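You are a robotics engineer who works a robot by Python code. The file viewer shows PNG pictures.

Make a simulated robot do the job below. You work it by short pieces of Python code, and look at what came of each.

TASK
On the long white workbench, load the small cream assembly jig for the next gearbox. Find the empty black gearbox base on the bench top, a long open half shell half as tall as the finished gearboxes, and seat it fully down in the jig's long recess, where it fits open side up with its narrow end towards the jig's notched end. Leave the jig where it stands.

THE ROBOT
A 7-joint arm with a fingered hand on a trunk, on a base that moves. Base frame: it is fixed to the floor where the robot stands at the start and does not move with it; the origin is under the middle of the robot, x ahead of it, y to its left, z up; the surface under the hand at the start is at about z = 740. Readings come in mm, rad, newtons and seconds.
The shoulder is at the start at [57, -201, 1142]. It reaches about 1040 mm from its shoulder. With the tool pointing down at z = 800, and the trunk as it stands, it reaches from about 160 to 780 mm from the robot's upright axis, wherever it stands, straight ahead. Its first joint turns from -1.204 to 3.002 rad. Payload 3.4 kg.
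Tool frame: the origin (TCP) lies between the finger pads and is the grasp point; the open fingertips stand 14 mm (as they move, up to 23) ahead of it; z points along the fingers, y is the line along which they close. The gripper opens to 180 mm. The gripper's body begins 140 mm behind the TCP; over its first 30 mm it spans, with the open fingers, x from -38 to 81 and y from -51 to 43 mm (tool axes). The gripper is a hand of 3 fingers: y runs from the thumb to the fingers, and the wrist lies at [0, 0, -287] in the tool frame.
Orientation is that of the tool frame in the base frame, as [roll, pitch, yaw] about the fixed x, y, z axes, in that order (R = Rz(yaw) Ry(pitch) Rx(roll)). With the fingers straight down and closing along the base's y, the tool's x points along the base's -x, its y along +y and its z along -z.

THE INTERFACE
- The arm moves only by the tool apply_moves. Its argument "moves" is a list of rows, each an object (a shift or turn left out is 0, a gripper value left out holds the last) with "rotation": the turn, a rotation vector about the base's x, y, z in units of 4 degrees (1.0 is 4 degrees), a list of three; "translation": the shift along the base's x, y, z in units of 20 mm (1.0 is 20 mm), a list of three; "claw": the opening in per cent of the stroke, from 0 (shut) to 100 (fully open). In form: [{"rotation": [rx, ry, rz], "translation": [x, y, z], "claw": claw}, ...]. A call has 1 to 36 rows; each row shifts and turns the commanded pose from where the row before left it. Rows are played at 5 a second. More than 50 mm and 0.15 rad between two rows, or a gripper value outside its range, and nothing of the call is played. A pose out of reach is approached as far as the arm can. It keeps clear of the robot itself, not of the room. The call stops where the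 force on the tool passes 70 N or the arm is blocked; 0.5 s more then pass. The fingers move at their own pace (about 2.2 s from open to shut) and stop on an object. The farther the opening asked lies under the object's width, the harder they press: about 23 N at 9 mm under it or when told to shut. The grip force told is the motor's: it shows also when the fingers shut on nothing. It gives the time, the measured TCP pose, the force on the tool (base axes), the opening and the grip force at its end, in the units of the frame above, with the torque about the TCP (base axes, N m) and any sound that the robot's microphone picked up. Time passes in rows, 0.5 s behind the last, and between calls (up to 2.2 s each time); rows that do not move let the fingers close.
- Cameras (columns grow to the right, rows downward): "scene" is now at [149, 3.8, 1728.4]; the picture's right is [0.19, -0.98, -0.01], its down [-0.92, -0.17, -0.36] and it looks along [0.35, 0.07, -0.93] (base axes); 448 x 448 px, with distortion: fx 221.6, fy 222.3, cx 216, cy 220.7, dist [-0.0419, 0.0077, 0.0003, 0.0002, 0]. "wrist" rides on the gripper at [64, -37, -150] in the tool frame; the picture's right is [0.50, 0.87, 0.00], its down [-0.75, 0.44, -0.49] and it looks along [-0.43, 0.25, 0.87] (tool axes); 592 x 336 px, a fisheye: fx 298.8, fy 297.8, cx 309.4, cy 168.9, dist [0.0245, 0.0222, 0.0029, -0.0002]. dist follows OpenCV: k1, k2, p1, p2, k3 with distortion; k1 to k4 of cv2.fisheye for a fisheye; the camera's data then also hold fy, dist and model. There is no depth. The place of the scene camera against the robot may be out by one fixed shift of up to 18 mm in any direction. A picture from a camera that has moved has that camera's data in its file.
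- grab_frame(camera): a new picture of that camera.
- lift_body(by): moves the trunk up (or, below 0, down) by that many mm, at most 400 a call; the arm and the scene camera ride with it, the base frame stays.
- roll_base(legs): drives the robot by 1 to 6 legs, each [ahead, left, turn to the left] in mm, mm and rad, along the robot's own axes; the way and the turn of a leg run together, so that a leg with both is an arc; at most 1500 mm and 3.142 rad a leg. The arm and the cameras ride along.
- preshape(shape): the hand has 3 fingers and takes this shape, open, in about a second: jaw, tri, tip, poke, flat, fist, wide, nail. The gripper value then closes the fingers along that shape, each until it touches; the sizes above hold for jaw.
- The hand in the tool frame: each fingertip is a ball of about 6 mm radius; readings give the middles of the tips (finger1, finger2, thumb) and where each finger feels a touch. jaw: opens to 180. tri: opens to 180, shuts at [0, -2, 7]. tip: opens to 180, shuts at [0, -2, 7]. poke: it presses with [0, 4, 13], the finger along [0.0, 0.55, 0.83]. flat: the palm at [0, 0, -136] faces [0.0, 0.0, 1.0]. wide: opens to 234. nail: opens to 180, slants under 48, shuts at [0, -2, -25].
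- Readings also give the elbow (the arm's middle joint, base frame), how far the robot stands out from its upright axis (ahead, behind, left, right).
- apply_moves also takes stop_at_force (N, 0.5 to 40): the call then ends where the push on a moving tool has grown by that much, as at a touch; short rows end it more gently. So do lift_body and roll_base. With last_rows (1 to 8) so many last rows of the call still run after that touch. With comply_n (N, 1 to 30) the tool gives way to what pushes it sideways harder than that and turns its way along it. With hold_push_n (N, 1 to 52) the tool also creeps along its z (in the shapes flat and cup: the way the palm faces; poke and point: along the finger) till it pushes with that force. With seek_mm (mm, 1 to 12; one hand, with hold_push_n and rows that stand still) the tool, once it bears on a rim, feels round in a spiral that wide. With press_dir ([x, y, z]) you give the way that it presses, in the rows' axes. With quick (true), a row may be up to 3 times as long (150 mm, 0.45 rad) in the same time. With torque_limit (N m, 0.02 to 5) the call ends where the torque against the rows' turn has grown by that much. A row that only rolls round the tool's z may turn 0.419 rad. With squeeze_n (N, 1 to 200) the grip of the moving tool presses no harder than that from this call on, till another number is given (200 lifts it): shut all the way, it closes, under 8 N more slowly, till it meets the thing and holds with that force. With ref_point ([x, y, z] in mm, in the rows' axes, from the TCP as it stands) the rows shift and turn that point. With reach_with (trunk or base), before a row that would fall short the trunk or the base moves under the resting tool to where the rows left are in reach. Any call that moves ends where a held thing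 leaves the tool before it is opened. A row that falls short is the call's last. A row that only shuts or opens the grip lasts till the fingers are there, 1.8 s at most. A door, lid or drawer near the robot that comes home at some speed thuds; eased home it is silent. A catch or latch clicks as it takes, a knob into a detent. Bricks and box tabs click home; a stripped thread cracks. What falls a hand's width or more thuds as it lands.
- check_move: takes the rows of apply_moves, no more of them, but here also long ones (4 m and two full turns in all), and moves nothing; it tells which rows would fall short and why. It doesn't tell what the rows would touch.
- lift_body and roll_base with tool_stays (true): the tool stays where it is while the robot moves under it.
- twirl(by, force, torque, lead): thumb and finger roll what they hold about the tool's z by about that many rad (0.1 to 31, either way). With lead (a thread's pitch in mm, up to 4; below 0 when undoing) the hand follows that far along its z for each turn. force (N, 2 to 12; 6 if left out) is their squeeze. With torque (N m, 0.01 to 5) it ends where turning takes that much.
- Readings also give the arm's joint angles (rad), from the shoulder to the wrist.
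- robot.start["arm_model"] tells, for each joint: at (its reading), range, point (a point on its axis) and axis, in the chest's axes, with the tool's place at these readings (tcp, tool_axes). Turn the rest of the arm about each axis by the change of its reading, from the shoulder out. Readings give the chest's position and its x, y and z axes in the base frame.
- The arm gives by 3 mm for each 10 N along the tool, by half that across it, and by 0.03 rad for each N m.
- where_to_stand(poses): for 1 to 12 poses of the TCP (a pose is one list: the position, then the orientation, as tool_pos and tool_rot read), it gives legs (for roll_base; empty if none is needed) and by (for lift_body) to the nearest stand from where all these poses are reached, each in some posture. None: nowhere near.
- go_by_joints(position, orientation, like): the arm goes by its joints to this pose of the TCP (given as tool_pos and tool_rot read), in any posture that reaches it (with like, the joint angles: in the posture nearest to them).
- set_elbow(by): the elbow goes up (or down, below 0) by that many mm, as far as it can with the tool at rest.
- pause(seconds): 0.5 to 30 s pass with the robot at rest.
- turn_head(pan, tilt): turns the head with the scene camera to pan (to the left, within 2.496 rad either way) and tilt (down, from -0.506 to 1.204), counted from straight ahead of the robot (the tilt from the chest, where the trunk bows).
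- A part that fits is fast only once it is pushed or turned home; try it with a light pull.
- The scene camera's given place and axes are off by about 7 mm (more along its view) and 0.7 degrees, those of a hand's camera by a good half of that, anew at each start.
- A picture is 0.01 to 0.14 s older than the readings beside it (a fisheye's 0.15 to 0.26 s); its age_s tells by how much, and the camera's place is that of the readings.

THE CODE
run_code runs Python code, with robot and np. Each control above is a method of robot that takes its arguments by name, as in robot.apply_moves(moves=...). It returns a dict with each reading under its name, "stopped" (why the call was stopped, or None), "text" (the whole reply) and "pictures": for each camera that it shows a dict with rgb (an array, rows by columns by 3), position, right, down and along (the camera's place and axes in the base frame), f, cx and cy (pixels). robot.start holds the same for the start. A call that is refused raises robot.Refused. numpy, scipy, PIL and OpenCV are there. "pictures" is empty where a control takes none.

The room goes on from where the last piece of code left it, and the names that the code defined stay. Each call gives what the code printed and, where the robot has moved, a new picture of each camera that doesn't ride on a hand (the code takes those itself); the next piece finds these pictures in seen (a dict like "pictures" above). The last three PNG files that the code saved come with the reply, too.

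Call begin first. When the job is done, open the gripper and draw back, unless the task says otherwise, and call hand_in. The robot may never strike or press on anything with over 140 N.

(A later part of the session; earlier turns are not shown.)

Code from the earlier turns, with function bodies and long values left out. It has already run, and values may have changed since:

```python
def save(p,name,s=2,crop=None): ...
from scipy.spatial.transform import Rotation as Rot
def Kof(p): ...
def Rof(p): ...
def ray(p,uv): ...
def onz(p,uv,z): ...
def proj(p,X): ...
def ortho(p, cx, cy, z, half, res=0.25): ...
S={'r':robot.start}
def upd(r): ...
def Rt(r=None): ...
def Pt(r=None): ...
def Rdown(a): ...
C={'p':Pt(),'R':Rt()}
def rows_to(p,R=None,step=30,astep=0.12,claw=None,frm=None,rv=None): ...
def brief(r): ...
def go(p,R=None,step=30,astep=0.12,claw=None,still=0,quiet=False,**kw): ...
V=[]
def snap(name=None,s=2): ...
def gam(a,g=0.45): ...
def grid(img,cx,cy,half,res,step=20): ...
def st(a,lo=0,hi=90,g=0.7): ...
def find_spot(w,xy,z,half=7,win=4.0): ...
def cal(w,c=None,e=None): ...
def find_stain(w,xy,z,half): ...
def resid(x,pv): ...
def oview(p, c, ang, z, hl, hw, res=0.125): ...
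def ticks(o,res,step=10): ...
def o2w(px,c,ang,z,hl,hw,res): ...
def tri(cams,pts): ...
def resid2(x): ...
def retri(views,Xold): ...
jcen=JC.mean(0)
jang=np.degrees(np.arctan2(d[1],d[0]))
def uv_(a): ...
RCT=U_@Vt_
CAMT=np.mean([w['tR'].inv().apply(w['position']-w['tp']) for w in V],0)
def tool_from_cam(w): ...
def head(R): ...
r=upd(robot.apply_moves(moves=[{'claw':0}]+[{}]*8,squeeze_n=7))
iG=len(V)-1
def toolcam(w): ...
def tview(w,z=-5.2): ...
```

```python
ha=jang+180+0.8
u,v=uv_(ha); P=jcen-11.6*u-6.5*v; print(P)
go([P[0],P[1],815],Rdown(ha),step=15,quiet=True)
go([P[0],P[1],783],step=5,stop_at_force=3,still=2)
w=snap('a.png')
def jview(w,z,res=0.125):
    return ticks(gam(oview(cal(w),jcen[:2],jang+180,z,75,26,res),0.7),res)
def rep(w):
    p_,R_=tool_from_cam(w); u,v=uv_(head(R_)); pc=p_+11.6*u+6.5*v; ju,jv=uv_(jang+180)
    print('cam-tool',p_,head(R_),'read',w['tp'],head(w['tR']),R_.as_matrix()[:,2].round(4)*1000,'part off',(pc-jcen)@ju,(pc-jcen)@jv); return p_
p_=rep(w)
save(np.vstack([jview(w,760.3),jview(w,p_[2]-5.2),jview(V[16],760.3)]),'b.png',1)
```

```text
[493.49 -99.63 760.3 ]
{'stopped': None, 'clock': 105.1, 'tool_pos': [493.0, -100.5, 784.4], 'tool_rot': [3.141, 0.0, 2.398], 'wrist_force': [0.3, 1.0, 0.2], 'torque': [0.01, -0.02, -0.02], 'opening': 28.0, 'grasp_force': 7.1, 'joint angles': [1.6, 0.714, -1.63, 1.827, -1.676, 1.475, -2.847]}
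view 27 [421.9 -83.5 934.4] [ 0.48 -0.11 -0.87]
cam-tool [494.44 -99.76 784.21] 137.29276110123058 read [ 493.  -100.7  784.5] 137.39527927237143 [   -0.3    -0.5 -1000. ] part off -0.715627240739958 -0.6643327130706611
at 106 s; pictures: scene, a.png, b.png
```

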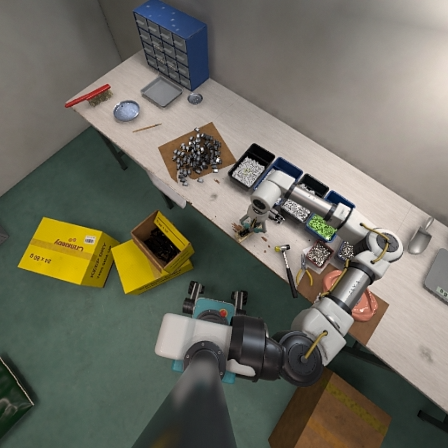

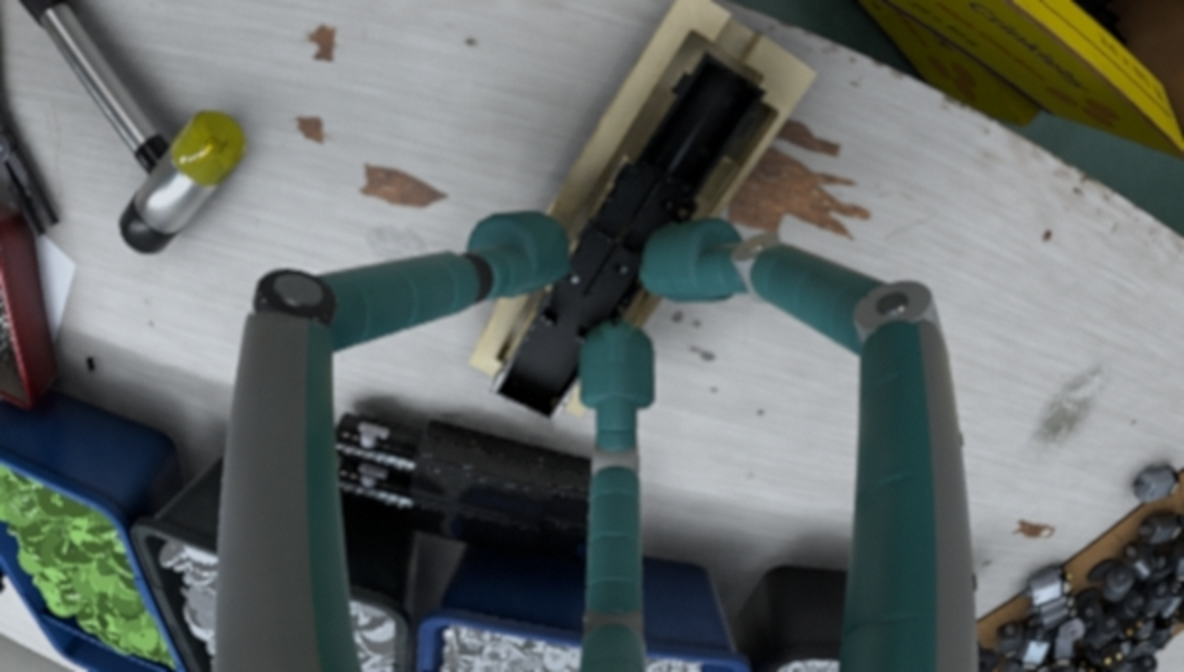

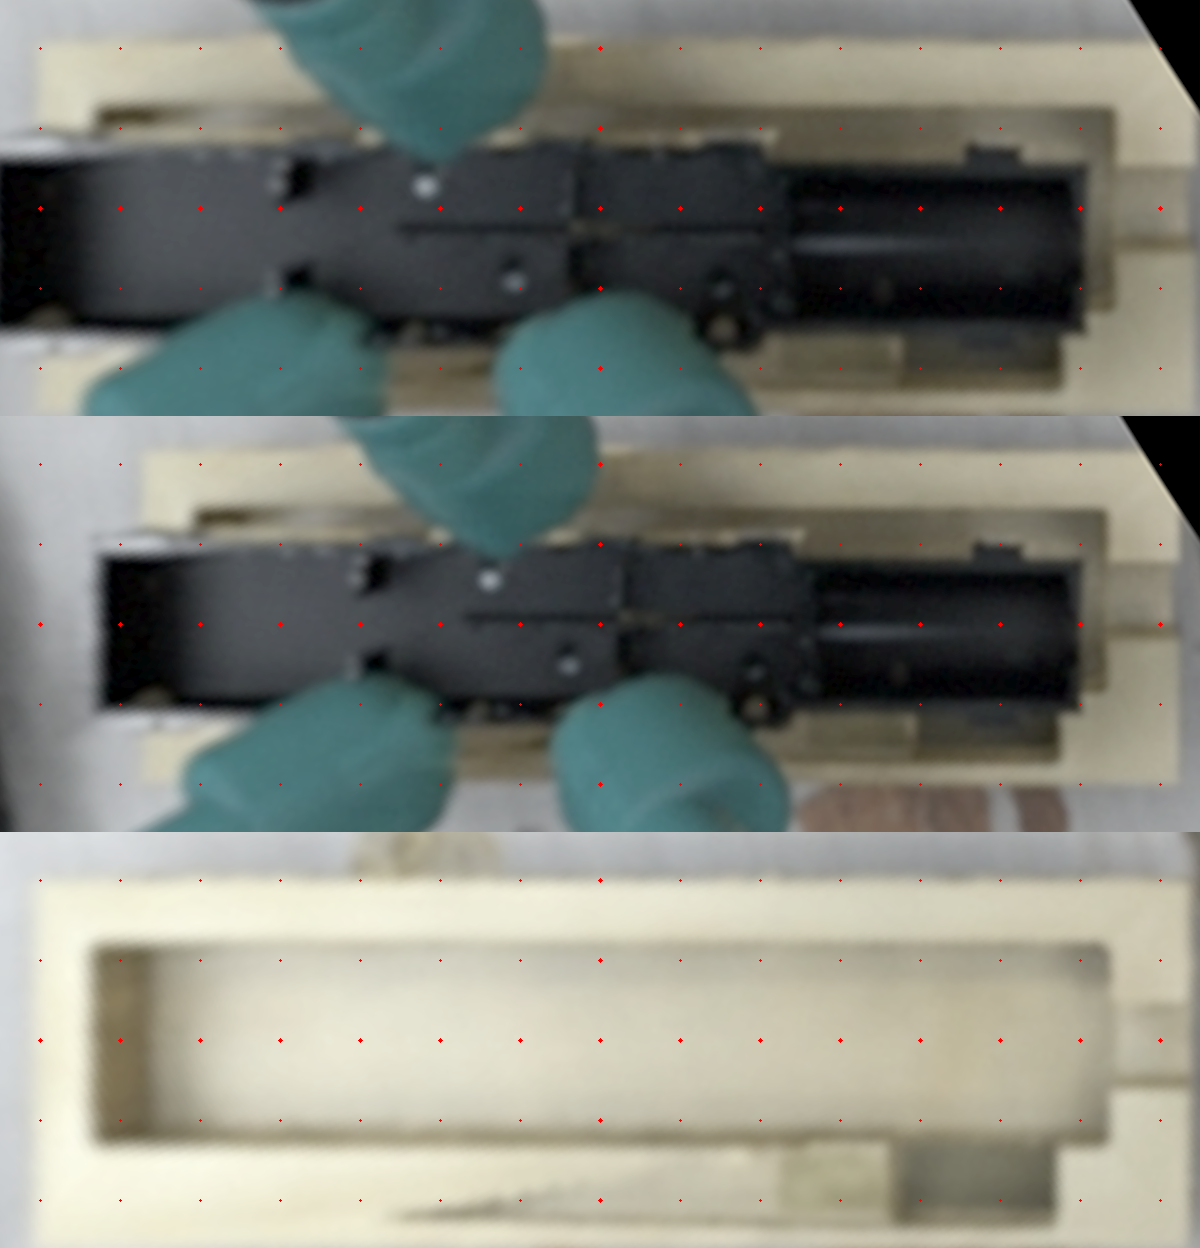

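```python
ju,jv=uv_(jang+180)
def adj(du=0,dv=0,dz=0,da=0,**kw):
    return go(C['p']+du*ju+dv*jv+[0,0,dz],Rot.from_euler('z',da,degrees=True)*C['R'],**kw)
adj(1.5,0.45,-3.5,0.75,step=1.5,stop_at_force=3,still=2)
w=snap('a.png');p_=rep(w)
save(np.vstack([jview(w,760.3),jview(w,p_[2]-5.2)]),'b.png',1)
```

```text
{'stopped': None, 'clock': 107.4, 'tool_pos': [492.3, -99.6, 778.8], 'tool_rot': [3.141, -0.003, 2.414], 'wrist_force': [-0.4, -0.5, 0.0], 'torque': [0.03, -0.02, 0.02], 'opening': 28.0, 'grasp_force': 7.6, 'joint angles': [1.593, 0.714, -1.634, 1.827, -1.681, 1.468, -2.864]}
view 28 [420.9 -84.4 929.3] [ 0.48 -0.1  -0.87]
cam-tool [493.33 -98.9  778.87] 138.34831287767472 read [492.3 -99.5 779.1] 138.31201174458073 [   -3.      2.3 -1000. ] part off 0.5618532453446985 -0.32352416578130994
at 108 s; pictures: scene, a.png, b.png
```

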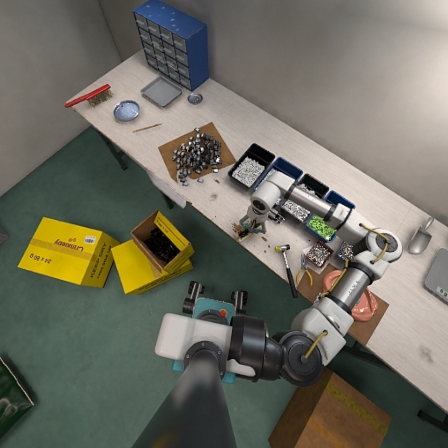

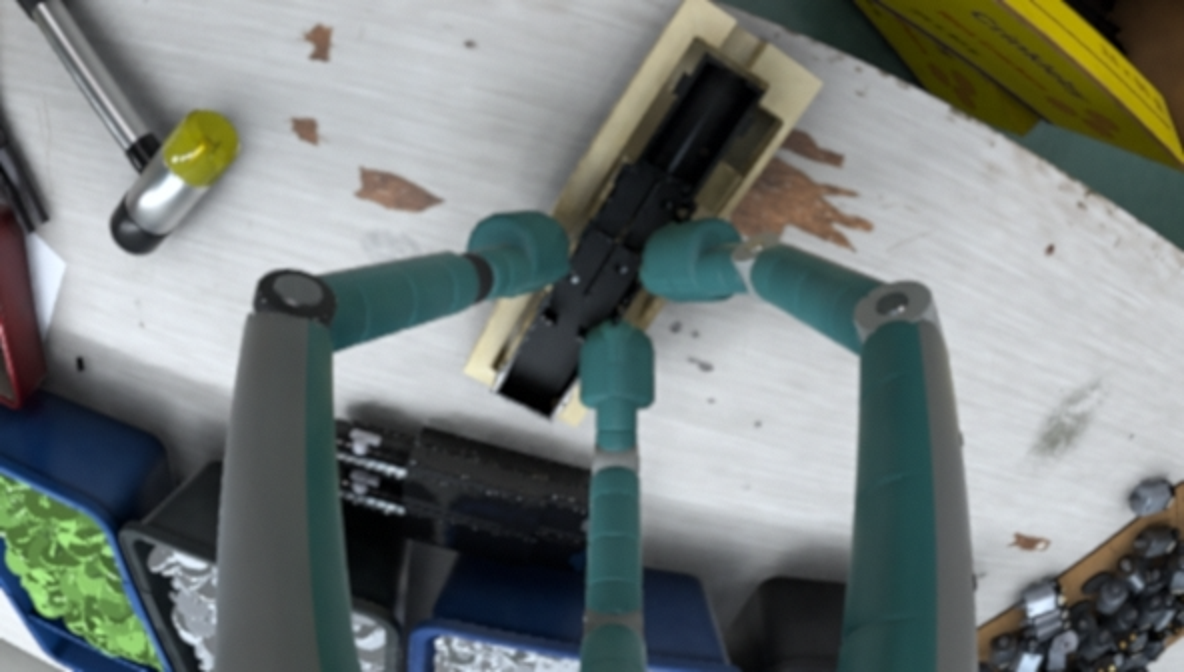

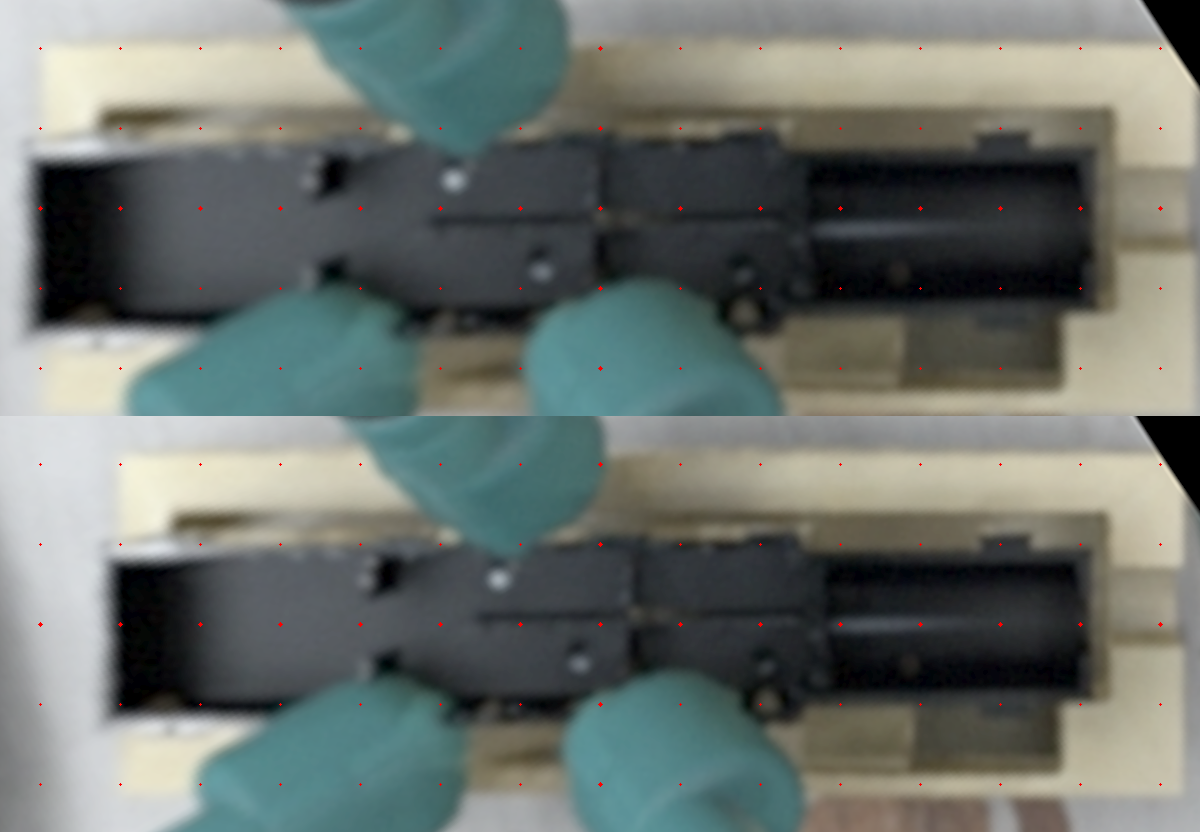

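```python
r=adj(0.3,0.05,-4.6,0,step=0.6,stop_at_force=2,still=3)
w=snap('a.png');p_=rep(w);print(S['r']['text'])
save(np.vstack([jview(w,760.3),jview(w,p_[2]-5.2)]),'b.png',1)
```

```text
{'stopped': None, 'clock': 110.8, 'tool_pos': [493.2, -99.7, 774.2], 'tool_rot': [3.141, -0.003, 2.414], 'wrist_force': [-0.3, 0.5, 0.0], 'torque': [0.0, -0.01, -0.04], 'opening': 28.0, 'grasp_force': 7.0, 'joint angles': [1.587, 0.716, -1.635, 1.826, -1.686, 1.463, -2.866]}
view 29 [421.2 -85.3 924.4] [ 0.48 -0.1  -0.87]
cam-tool [493.89 -99.78 774.1 ] 138.3289186460979 read [493.  -99.9 774.1] 138.31201174458073 [   -1.2     2.6 -1000. ] part off -0.44384474383937444 -0.06498758172803165
clock: 111.9
tool_pos: [493.0, -99.9, 774.1]
tool_rot: [3.141, -0.003, 2.414]
wrist_force: [0.5, -0.1, -1.0]
mean force: [0.24, -0.02, 0.15]
torque: [0.02, 0.0, -0.04]
opening: 28.0
grasp_force: 7.0
shape: jaw
fingertips: [[13.2, 8.9, 6.2], [-11.6, 8.2, 6.1], [0.5, -21.1, 6.9]]
touch: [[12.5, 5.8, 7.1], [-13.7, 5.7, 7.7], [-0.2, -17.9, 7.3]]
joint angles: [1.587, 0.716, -1.635, 1.826, -1.686, 1.463, -2.866]
elbow: [365.5, -428.3, 1108.6]
trunk travel left (down, up): [-251.0, 291.0]
robot x, y, heading: [0.3, -2.1, -0.003]
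stands out: [602.0, 271.0, 250.0, 504.0]
chest position: [42.3, -4.6, 1144.1]
chest axes: [[0.992, 0.0005, -0.1264], [0.0, 1.0, 0.0038], [0.1264, -0.0038, 0.992]]
head pan, tilt: [0.188, 1.201]
at 112 s; pictures: scene, a.png, b.png
```

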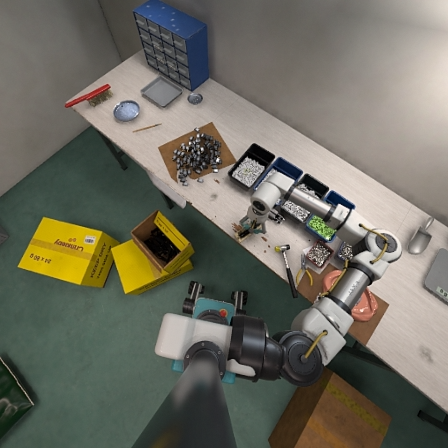

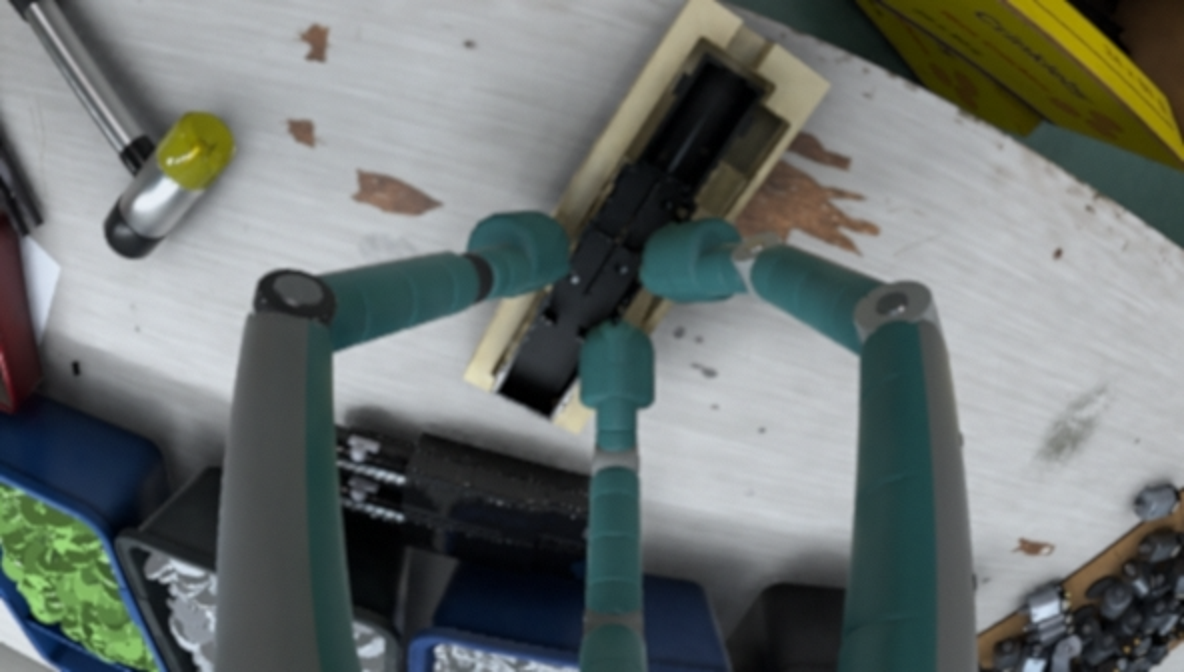

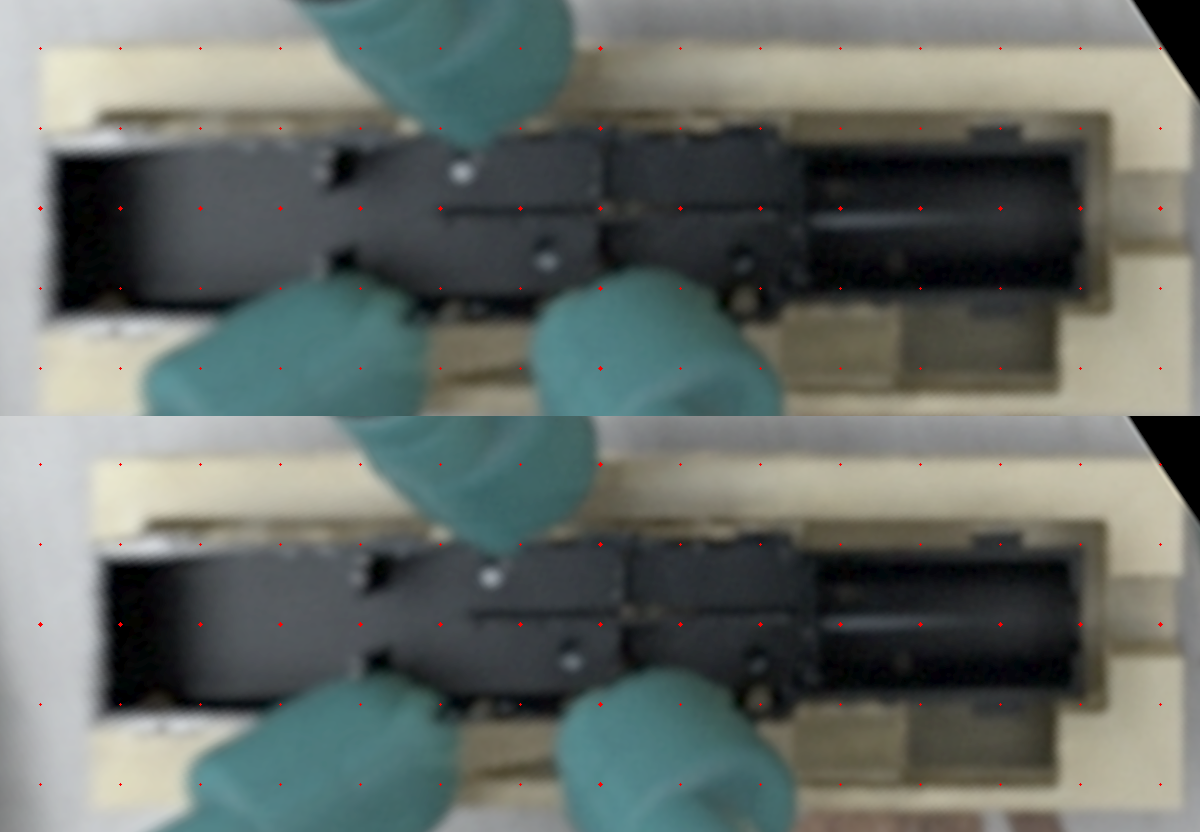

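```python
r=adj(1.0,-0.45,-0.6,0,step=0.4,stop_at_force=1.8,still=3)
w=snap('a.png');p_=rep(w);print(S['r']['text'])
save(np.vstack([jview(w,760.3),jview(w,p_[2]-5.2)]),'b.png',1)
```

```text
NOTE clock: 113.2
tool_pos: [491.5, -99.8, 773.6]
tool_rot: [3.141, -0.003, 2.414]
wrist_force: [-0.7, 0.0, 0.5]
torque: [0.0, 0.04, -0.05]
opening: 28.1
grasp_force: 7.1
shape: jaw
fingertips: [[13.2, 8.9, 6.2], [-11.6, 8.2, 6.1], [0.5, -21.1, 6.9]]
touch: [[12.9, 6.1, 7.0], [-13.0, 5.4, 7.0], [0.2, -18.0, 6.8]]
joint angles: [1.585, 0.714, -1.635, 1.826, -1.688, 1.463, -2.864]
elbow: [365.5, -428.3, 1108.6]
joints allow a turn about the tool's z of: [5.934, 0.0]
trunk travel left (down, up): [-251.0, 292.0]
robot x, y, heading: [0.3, -2.1, -0.003]
stands out: [601.0, 271.0, 250.0, 504.0]
chest position: [42.2, -4.6, 1144.1]
chest axes: [[0.992, 0.0005, -0.1264], [0.0, 1.0, 0.0038], [0.1264, -0.0038, 0.992]]
head pan, tilt: [0.188, 1.201]
stopped in row 4: the force on the tool changed by as much as was asked; the commanded pose now lies on the row's line, as far along as the tool got
{'stopped': "stopped in row 4: the force on the tool changed by as much as was asked; the commanded pose now lies on the row's line, as far along as the tool got", 'clock': 113.2, 'tool_pos': [491.5, -99.8, 773.6], 'tool_rot': [3.141, -0.003, 2.414], 'wrist_force': [-0.7, 0.0, 0.5], 'torque': [0.0, 0.04, -0.05], 'opening': 28.1, 'grasp_force': 7.1, 'joint angles': [1.585, 0.714, -1.635, 1.826, -1.688, 1.463, -2.864]}
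view 30 [420.2 -84.6 925.3] [ 0.48 -0.1  -0.87]
cam-tool [492.59 -99.34 774.87] 138.36270600801578 read [491.5 -99.8 773.6] 138.31201174458073 [   -3.2     0.6 -1000. ] part off 0.7965554561730616 0.5049058789683923
clock: 114.2
tool_pos: [491.5, -99.8, 773.6]
tool_rot: [3.141, -0.003, 2.414]
wrist_force: [0.5, 0.0, 1.4]
mean force: [0.02, 0.45, 0.39]
torque: [0.03, 0.0, -0.01]
opening: 28.1
grasp_force: 6.8
shape: jaw
fingertips: [[13.2, 8.9, 6.2], [-11.6, 8.2, 6.1], [0.5, -21.1, 6.9]]
touch: [[13.5, 6.0, 7.2], [-12.8, 5.1, 7.3], [1.1, -18.5, 6.9]]
joint angles: [1.585, 0.714, -1.635, 1.826, -1.688, 1.463, -2.864]
elbow: [365.5, -428.3, 1108.6]
trunk travel left (down, up): [-251.0, 292.0]
robot x, y, heading: [0.3, -2.1, -0.003]
stands out: [601.0, 271.0, 250.0, 504.0]
chest position: [42.2, -4.5, 1144.1]
chest axes: [[0.992, 0.0005, -0.1264], [0.0, 1.0, 0.0038], [0.1264, -0.0037, 0.992]]
head pan, tilt: [0.188, 1.201]
at 114 s; pictures: scene, a.png, b.png
```

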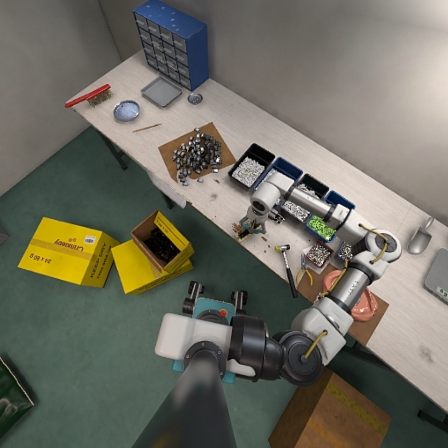

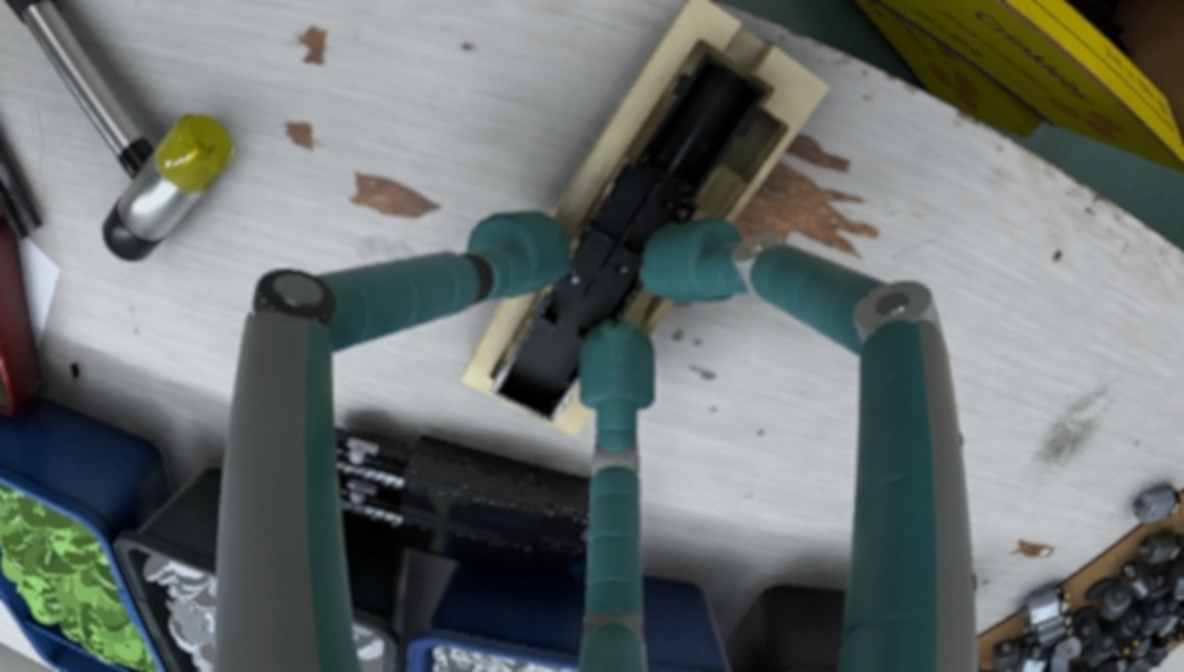

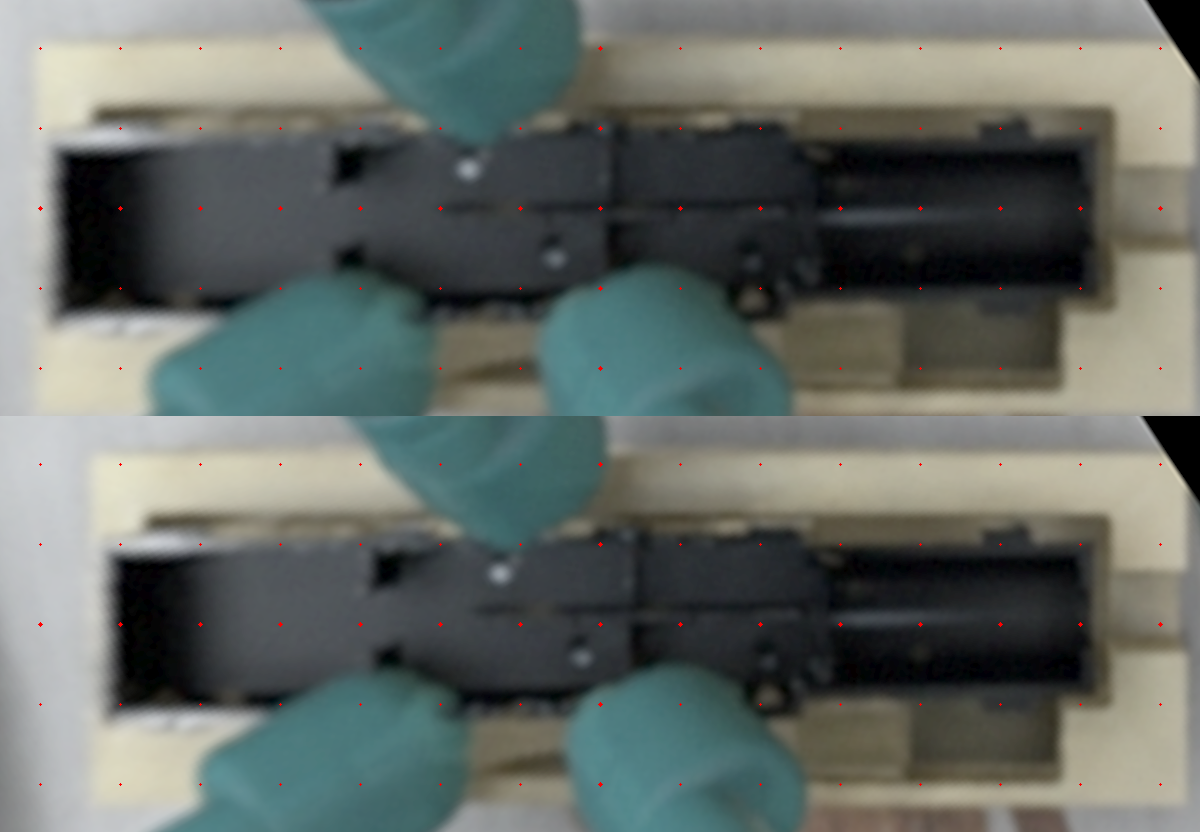

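```python
r=adj(0,-0.5,0,0,step=0.25,still=3)
w=snap();p_=rep(w);print(S['r']['mean force'],S['r']['touch'])
pre=np.vstack([jview(w,760.3),jview(w,p_[2]-5.2)]); save(pre,'c.png',1)
r=upd(robot.apply_moves(moves=[{'claw':16},{'claw':19},{'claw':22},{'claw':25},{},{}])); print(r['text'])
w=snap('a.png');p_=rep(w)
save(np.vstack([jview(w,760.3)]),'b.png',1)
```

```text
{'stopped': None, 'clock': 115.2, 'tool_pos': [493.2, -99.7, 774.3], 'tool_rot': [3.141, -0.003, 2.414], 'wrist_force': [0.0, 0.1, 1.6], 'torque': [0.01, 0.01, -0.02], 'opening': 28.1, 'grasp_force': 7.1, 'joint angles': [1.585, 0.712, -1.635, 1.824, -1.688, 1.463, -2.864]}
view 31 [421.3 -85.5 924.8] [ 0.48 -0.1  -0.87]
cam-tool [ 493.76 -100.    774.4 ] 138.34839724251475 read [493.2 -99.6 774.3] 138.31201174458073 [   -2.7     2.3 -1000. ] part off -0.5053988937725845 0.18608900891420513
[-0.15, -0.09, 0.49] [[12.8, 5.7, 6.8], [-12.8, 4.5, 7.3], [-0.4, -17.3, 7.1]]
clock: 118.6
tool_pos: [492.6, -99.2, 774.7]
tool_rot: [3.141, -0.003, 2.414]
wrist_force: [-0.3, 0.2, 2.9]
mean force: [-0.15, -0.05, 0.99]
torque: [0.04, -0.01, -0.01]
opening: 46.4
grasp_force: 0.1
shape: jaw
fingertips: [[27.1, 15.3, 7.1], [-25.1, 14.8, 6.5], [-0.5, -29.3, 7.2]]
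touch: [[27.0, 16.3, 14.9], [-25.8, 13.3, 15.2], -]
joint angles: [1.587, 0.714, -1.635, 1.826, -1.688, 1.463, -2.864]
elbow: [365.4, -428.1, 1108.9]
joints allow a turn about the tool's z of: [5.934, 0.0]
trunk travel left (down, up): [-251.0, 292.0]
robot x, y, heading: [0.3, -2.1, -0.003]
stands out: [601.0, 272.0, 250.0, 504.0]
chest position: [41.9, -4.5, 1144.1]
chest axes: [[0.992, 0.0005, -0.1261], [0.0, 1.0, 0.0038], [0.1261, -0.0037, 0.992]]
head pan, tilt: [0.188, 1.201]
view 32 [421.  -85.4 925.3] [ 0.48 -0.1  -0.87]
cam-tool [493.67 -99.73 774.97] 138.3721028769452 read [492.7 -99.1 774.6] 138.31201174458073 [   -1.4     3.1 -1000. ] part off -0.25686688236597033 0.05822297365742328
at 120 s; pictures: scene, c.png, a.png, b.png
```

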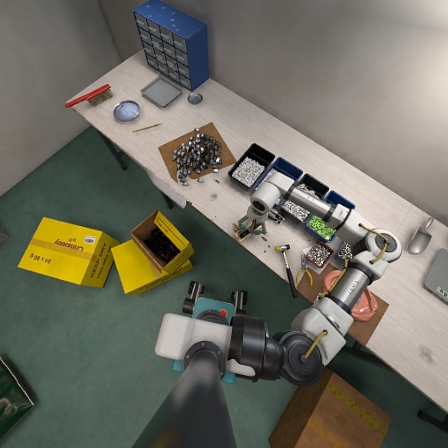

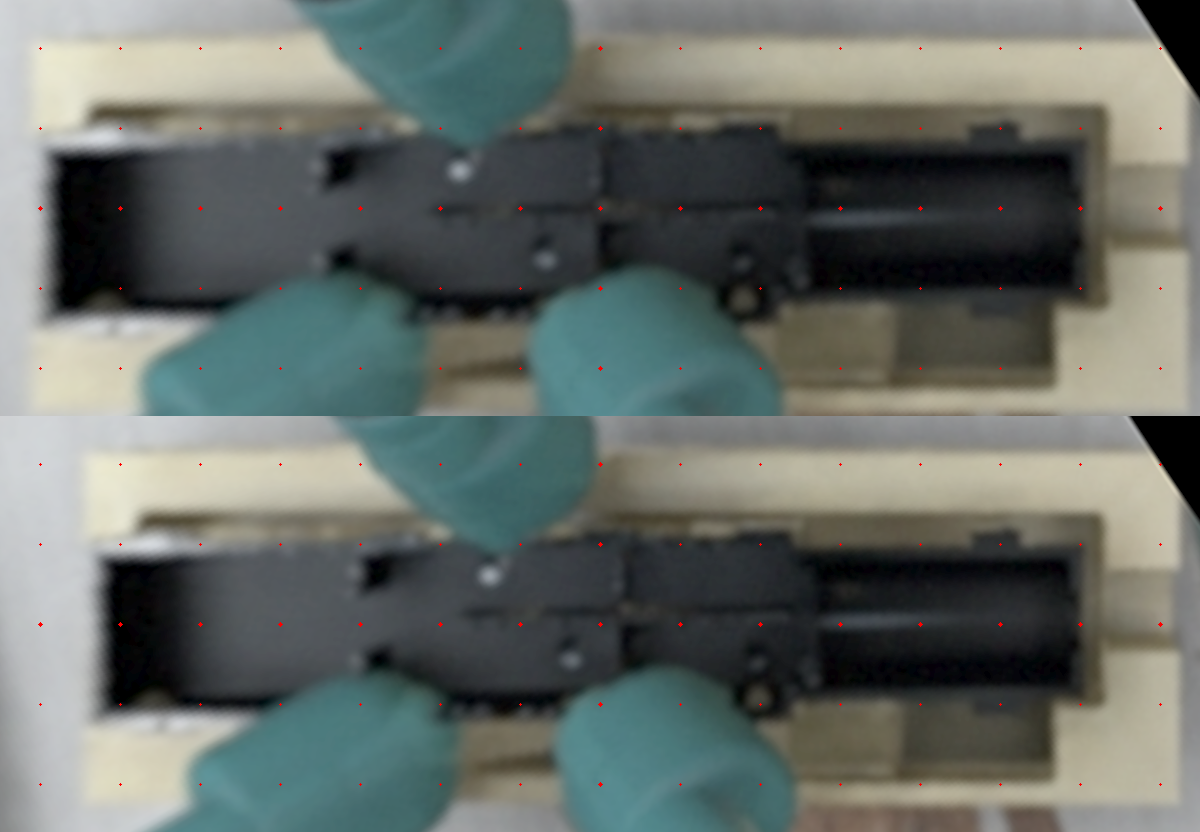

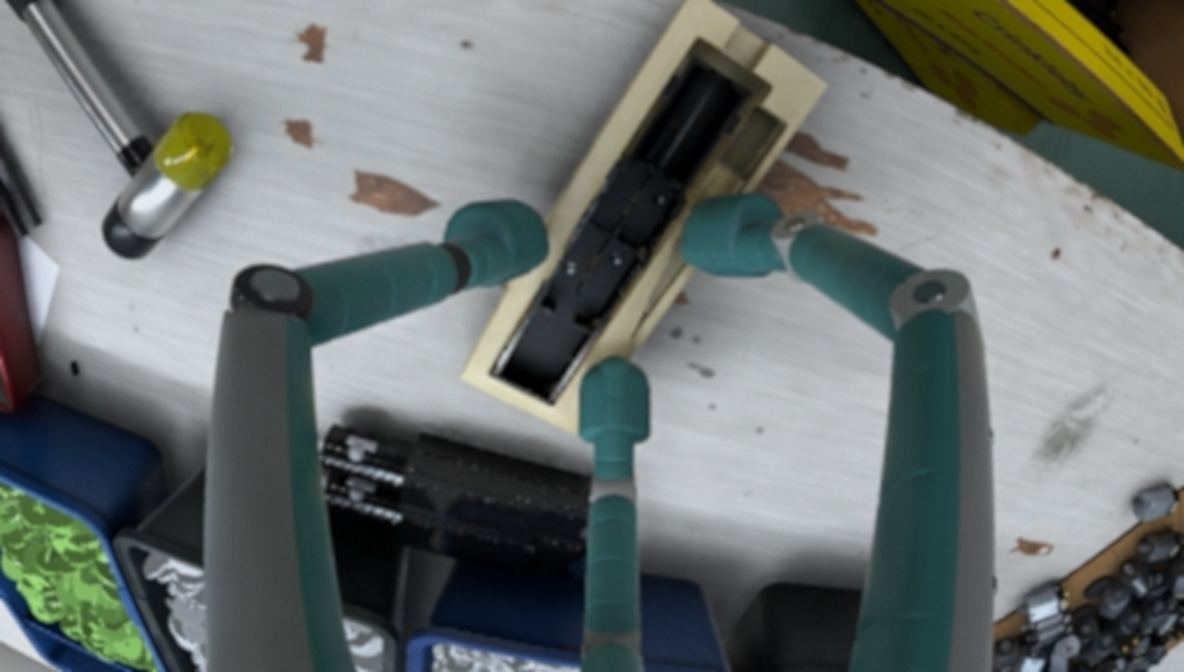

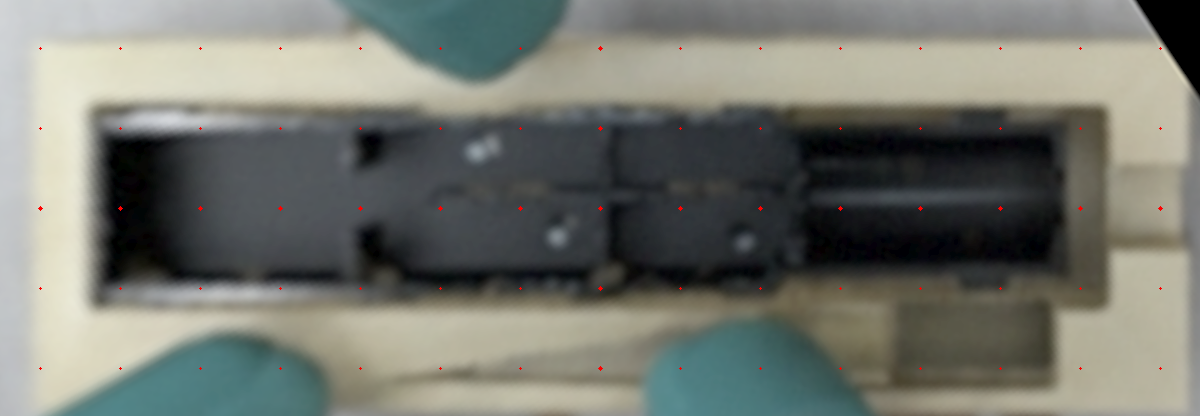

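```python
go(C['p']+[0,0,10],step=3,quiet=True)
go([C['p'][0],C['p'][1],818],step=10,quiet=True)
go([478,-90,818],claw=100,still=9)
n0=len(V)
w=snap()
for a in (75,15,315,255):
    go([478,-90,820],Rdown(a),quiet=True); w=snap()
ims=[ticks(gam(oview(cal(w),jcen[:2],jang+180,760.3,75,21,0.125),0.6),0.125) for w in V[n0:]]
save(np.vstack(ims[:3]),'a.png',1);save(np.vstack(ims[3:]),'b.png',1); save(V[n0+2]['rgb'],'c.png',2)
for w in V[n0:]: print((w['position']-jcen)@ju,(w['position']-jcen)@jv,w['position'][2]-760)
```

```text
{'stopped': None, 'clock': 124.1, 'tool_pos': [480.8, -91.2, 817.2], 'tool_rot': [3.141, -0.003, 2.414], 'wrist_force': [0.1, -0.2, 0.0], 'torque': [0.01, -0.01, 0.02], 'opening': 180.3, 'grasp_force': 0.1, 'joint angles': [1.641, 0.707, -1.593, 1.876, -1.63, 1.529, -2.813]}
view 33 [408.1 -74.6 969.2] [ 0.48 -0.1  -0.87]
view 34 [461.3 -18.4 969.3] [ 0.13 -0.48 -0.87]
view 35 [532.1 -37.3 970.2] [-0.35 -0.34 -0.87]
view 36 [ 550.1 -109.   972. ] [-0.47  0.13 -0.87]
view 37 [ 497.9 -161.8  969.7] [-0.13  0.48 -0.87]
68.0629096913841 33.17203656531232 209.20000000000005
67.38460390800317 -44.21155278840162 209.29999999999995
2.6711353785967376 -78.59202676555215 210.20000000000005
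-59.34129188357097 -38.350892772405786 212.0
-57.0795838506364 35.86207561435102 209.70000000000005
at 138 s; pictures: scene, a.png, b.png, c.png
```

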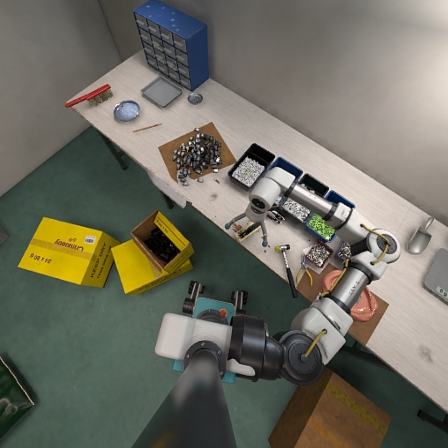

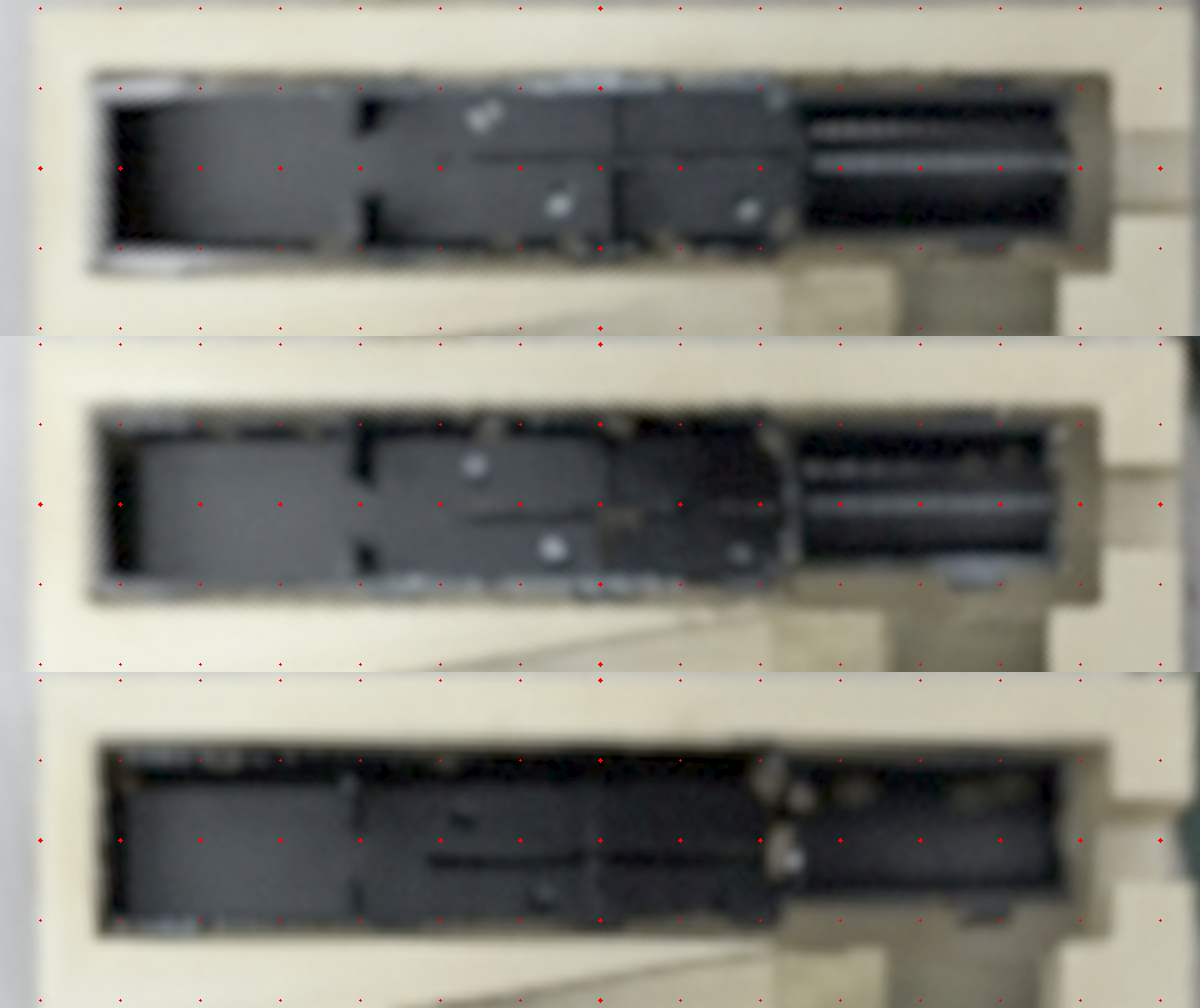

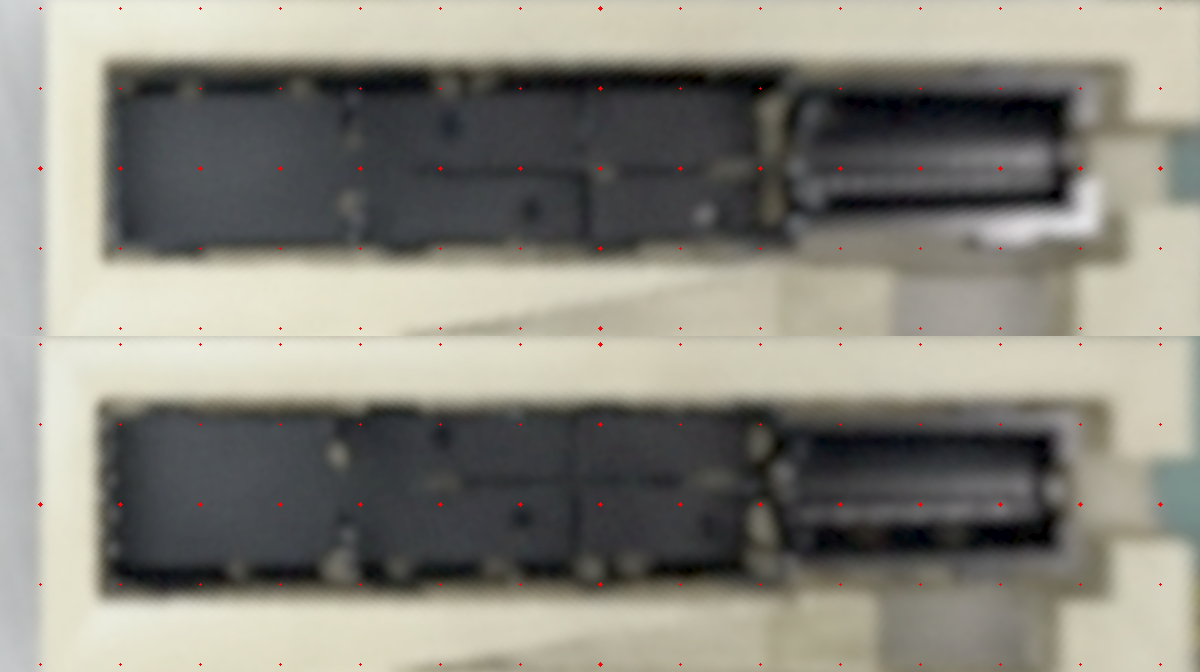

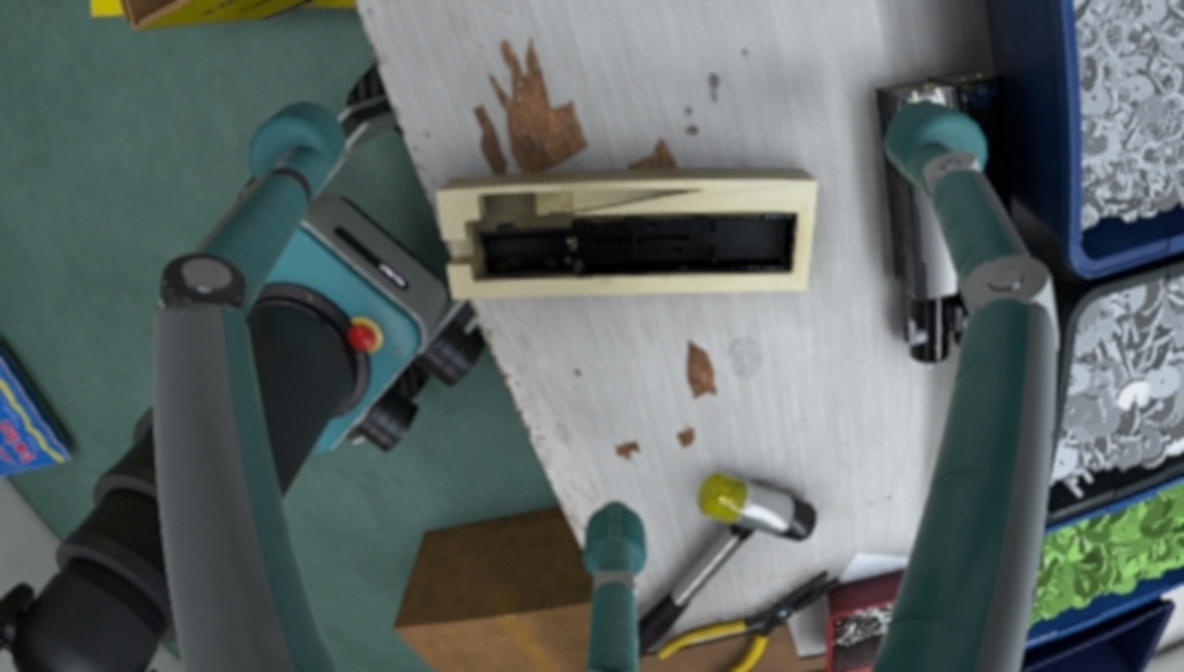

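```python
hu,hv=uv_(jang)
def probe(u0,claw,off):
    Q=jcen+u0*ju-off*hv
    go([Q[0],Q[1],800],Rdown(jang),claw=claw,still=6,quiet=True)
    go([Q[0],Q[1],781],step=5,stop_at_force=3,quiet=True)
    rows=rows_to([Q[0],Q[1],771],step=0.5)
    r=upd(robot.apply_moves(moves=rows,stop_at_force=3.5))
    r2=upd(robot.pause(seconds=1)); w=robot.grab_frame(camera='wrist')['pictures']['wrist']
    print(u0,claw,r['stopped'] is not None,r['tool_pos'],r2['tool_pos'],tool_from_cam(w)[0],r2['mean force'],r2.get('touch'),r2['fingertips'])
    C['p']=(Pt()+tool_from_cam(w)[0])/2
    go(C['p']+[0,0,20],step=5,quiet=True)
    return w
go([485,-100,820],Rdown(jang),claw=8,still=8,quiet=True)
w=probe(-35,8,3.4+0.6); save(w['rgb'],'a.png',2)
w=probe(0,8,3.4+0.6); save(w['rgb'],'b.png',2)
w=probe(-35,19,5); save(w['rgb'],'c.png',2)
```

```text
-35 8 True [504.0, -124.1, 775.7] [504.1, -124.2, 775.8] [ 504.28 -123.83  775.79] [0.12, 0.35, 2.7] [[10.6, 7.3, 14.5], None, None] [[12.1, 7.1, 7.0], [-12.5, 6.4, 7.3], [0.9, -13.0, 7.0]]
0 8 True [478.5, -98.4, 775.1] [478.2, -98.5, 775.4] [480.   -98.9  776.59] [0.13, 0.32, 1.04] [[10.1, 8.4, 15.2], None, None] [[11.9, 6.8, 6.4], [-12.5, 6.4, 7.3], [0.9, -13.0, 7.0]]
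-35 19 True [501.2, -124.1, 775.0] [501.2, -124.1, 774.9] [ 500.79 -123.96  774.42] [0.06, 0.11, 0.79] [[20.8, 9.7, 14.5], None, None] [[19.6, 11.5, 8.0], [-20.3, 12.1, 6.9], [0.3, -23.6, 7.1]]
at 169 s; pictures: scene, a.png, b.png, c.png
```

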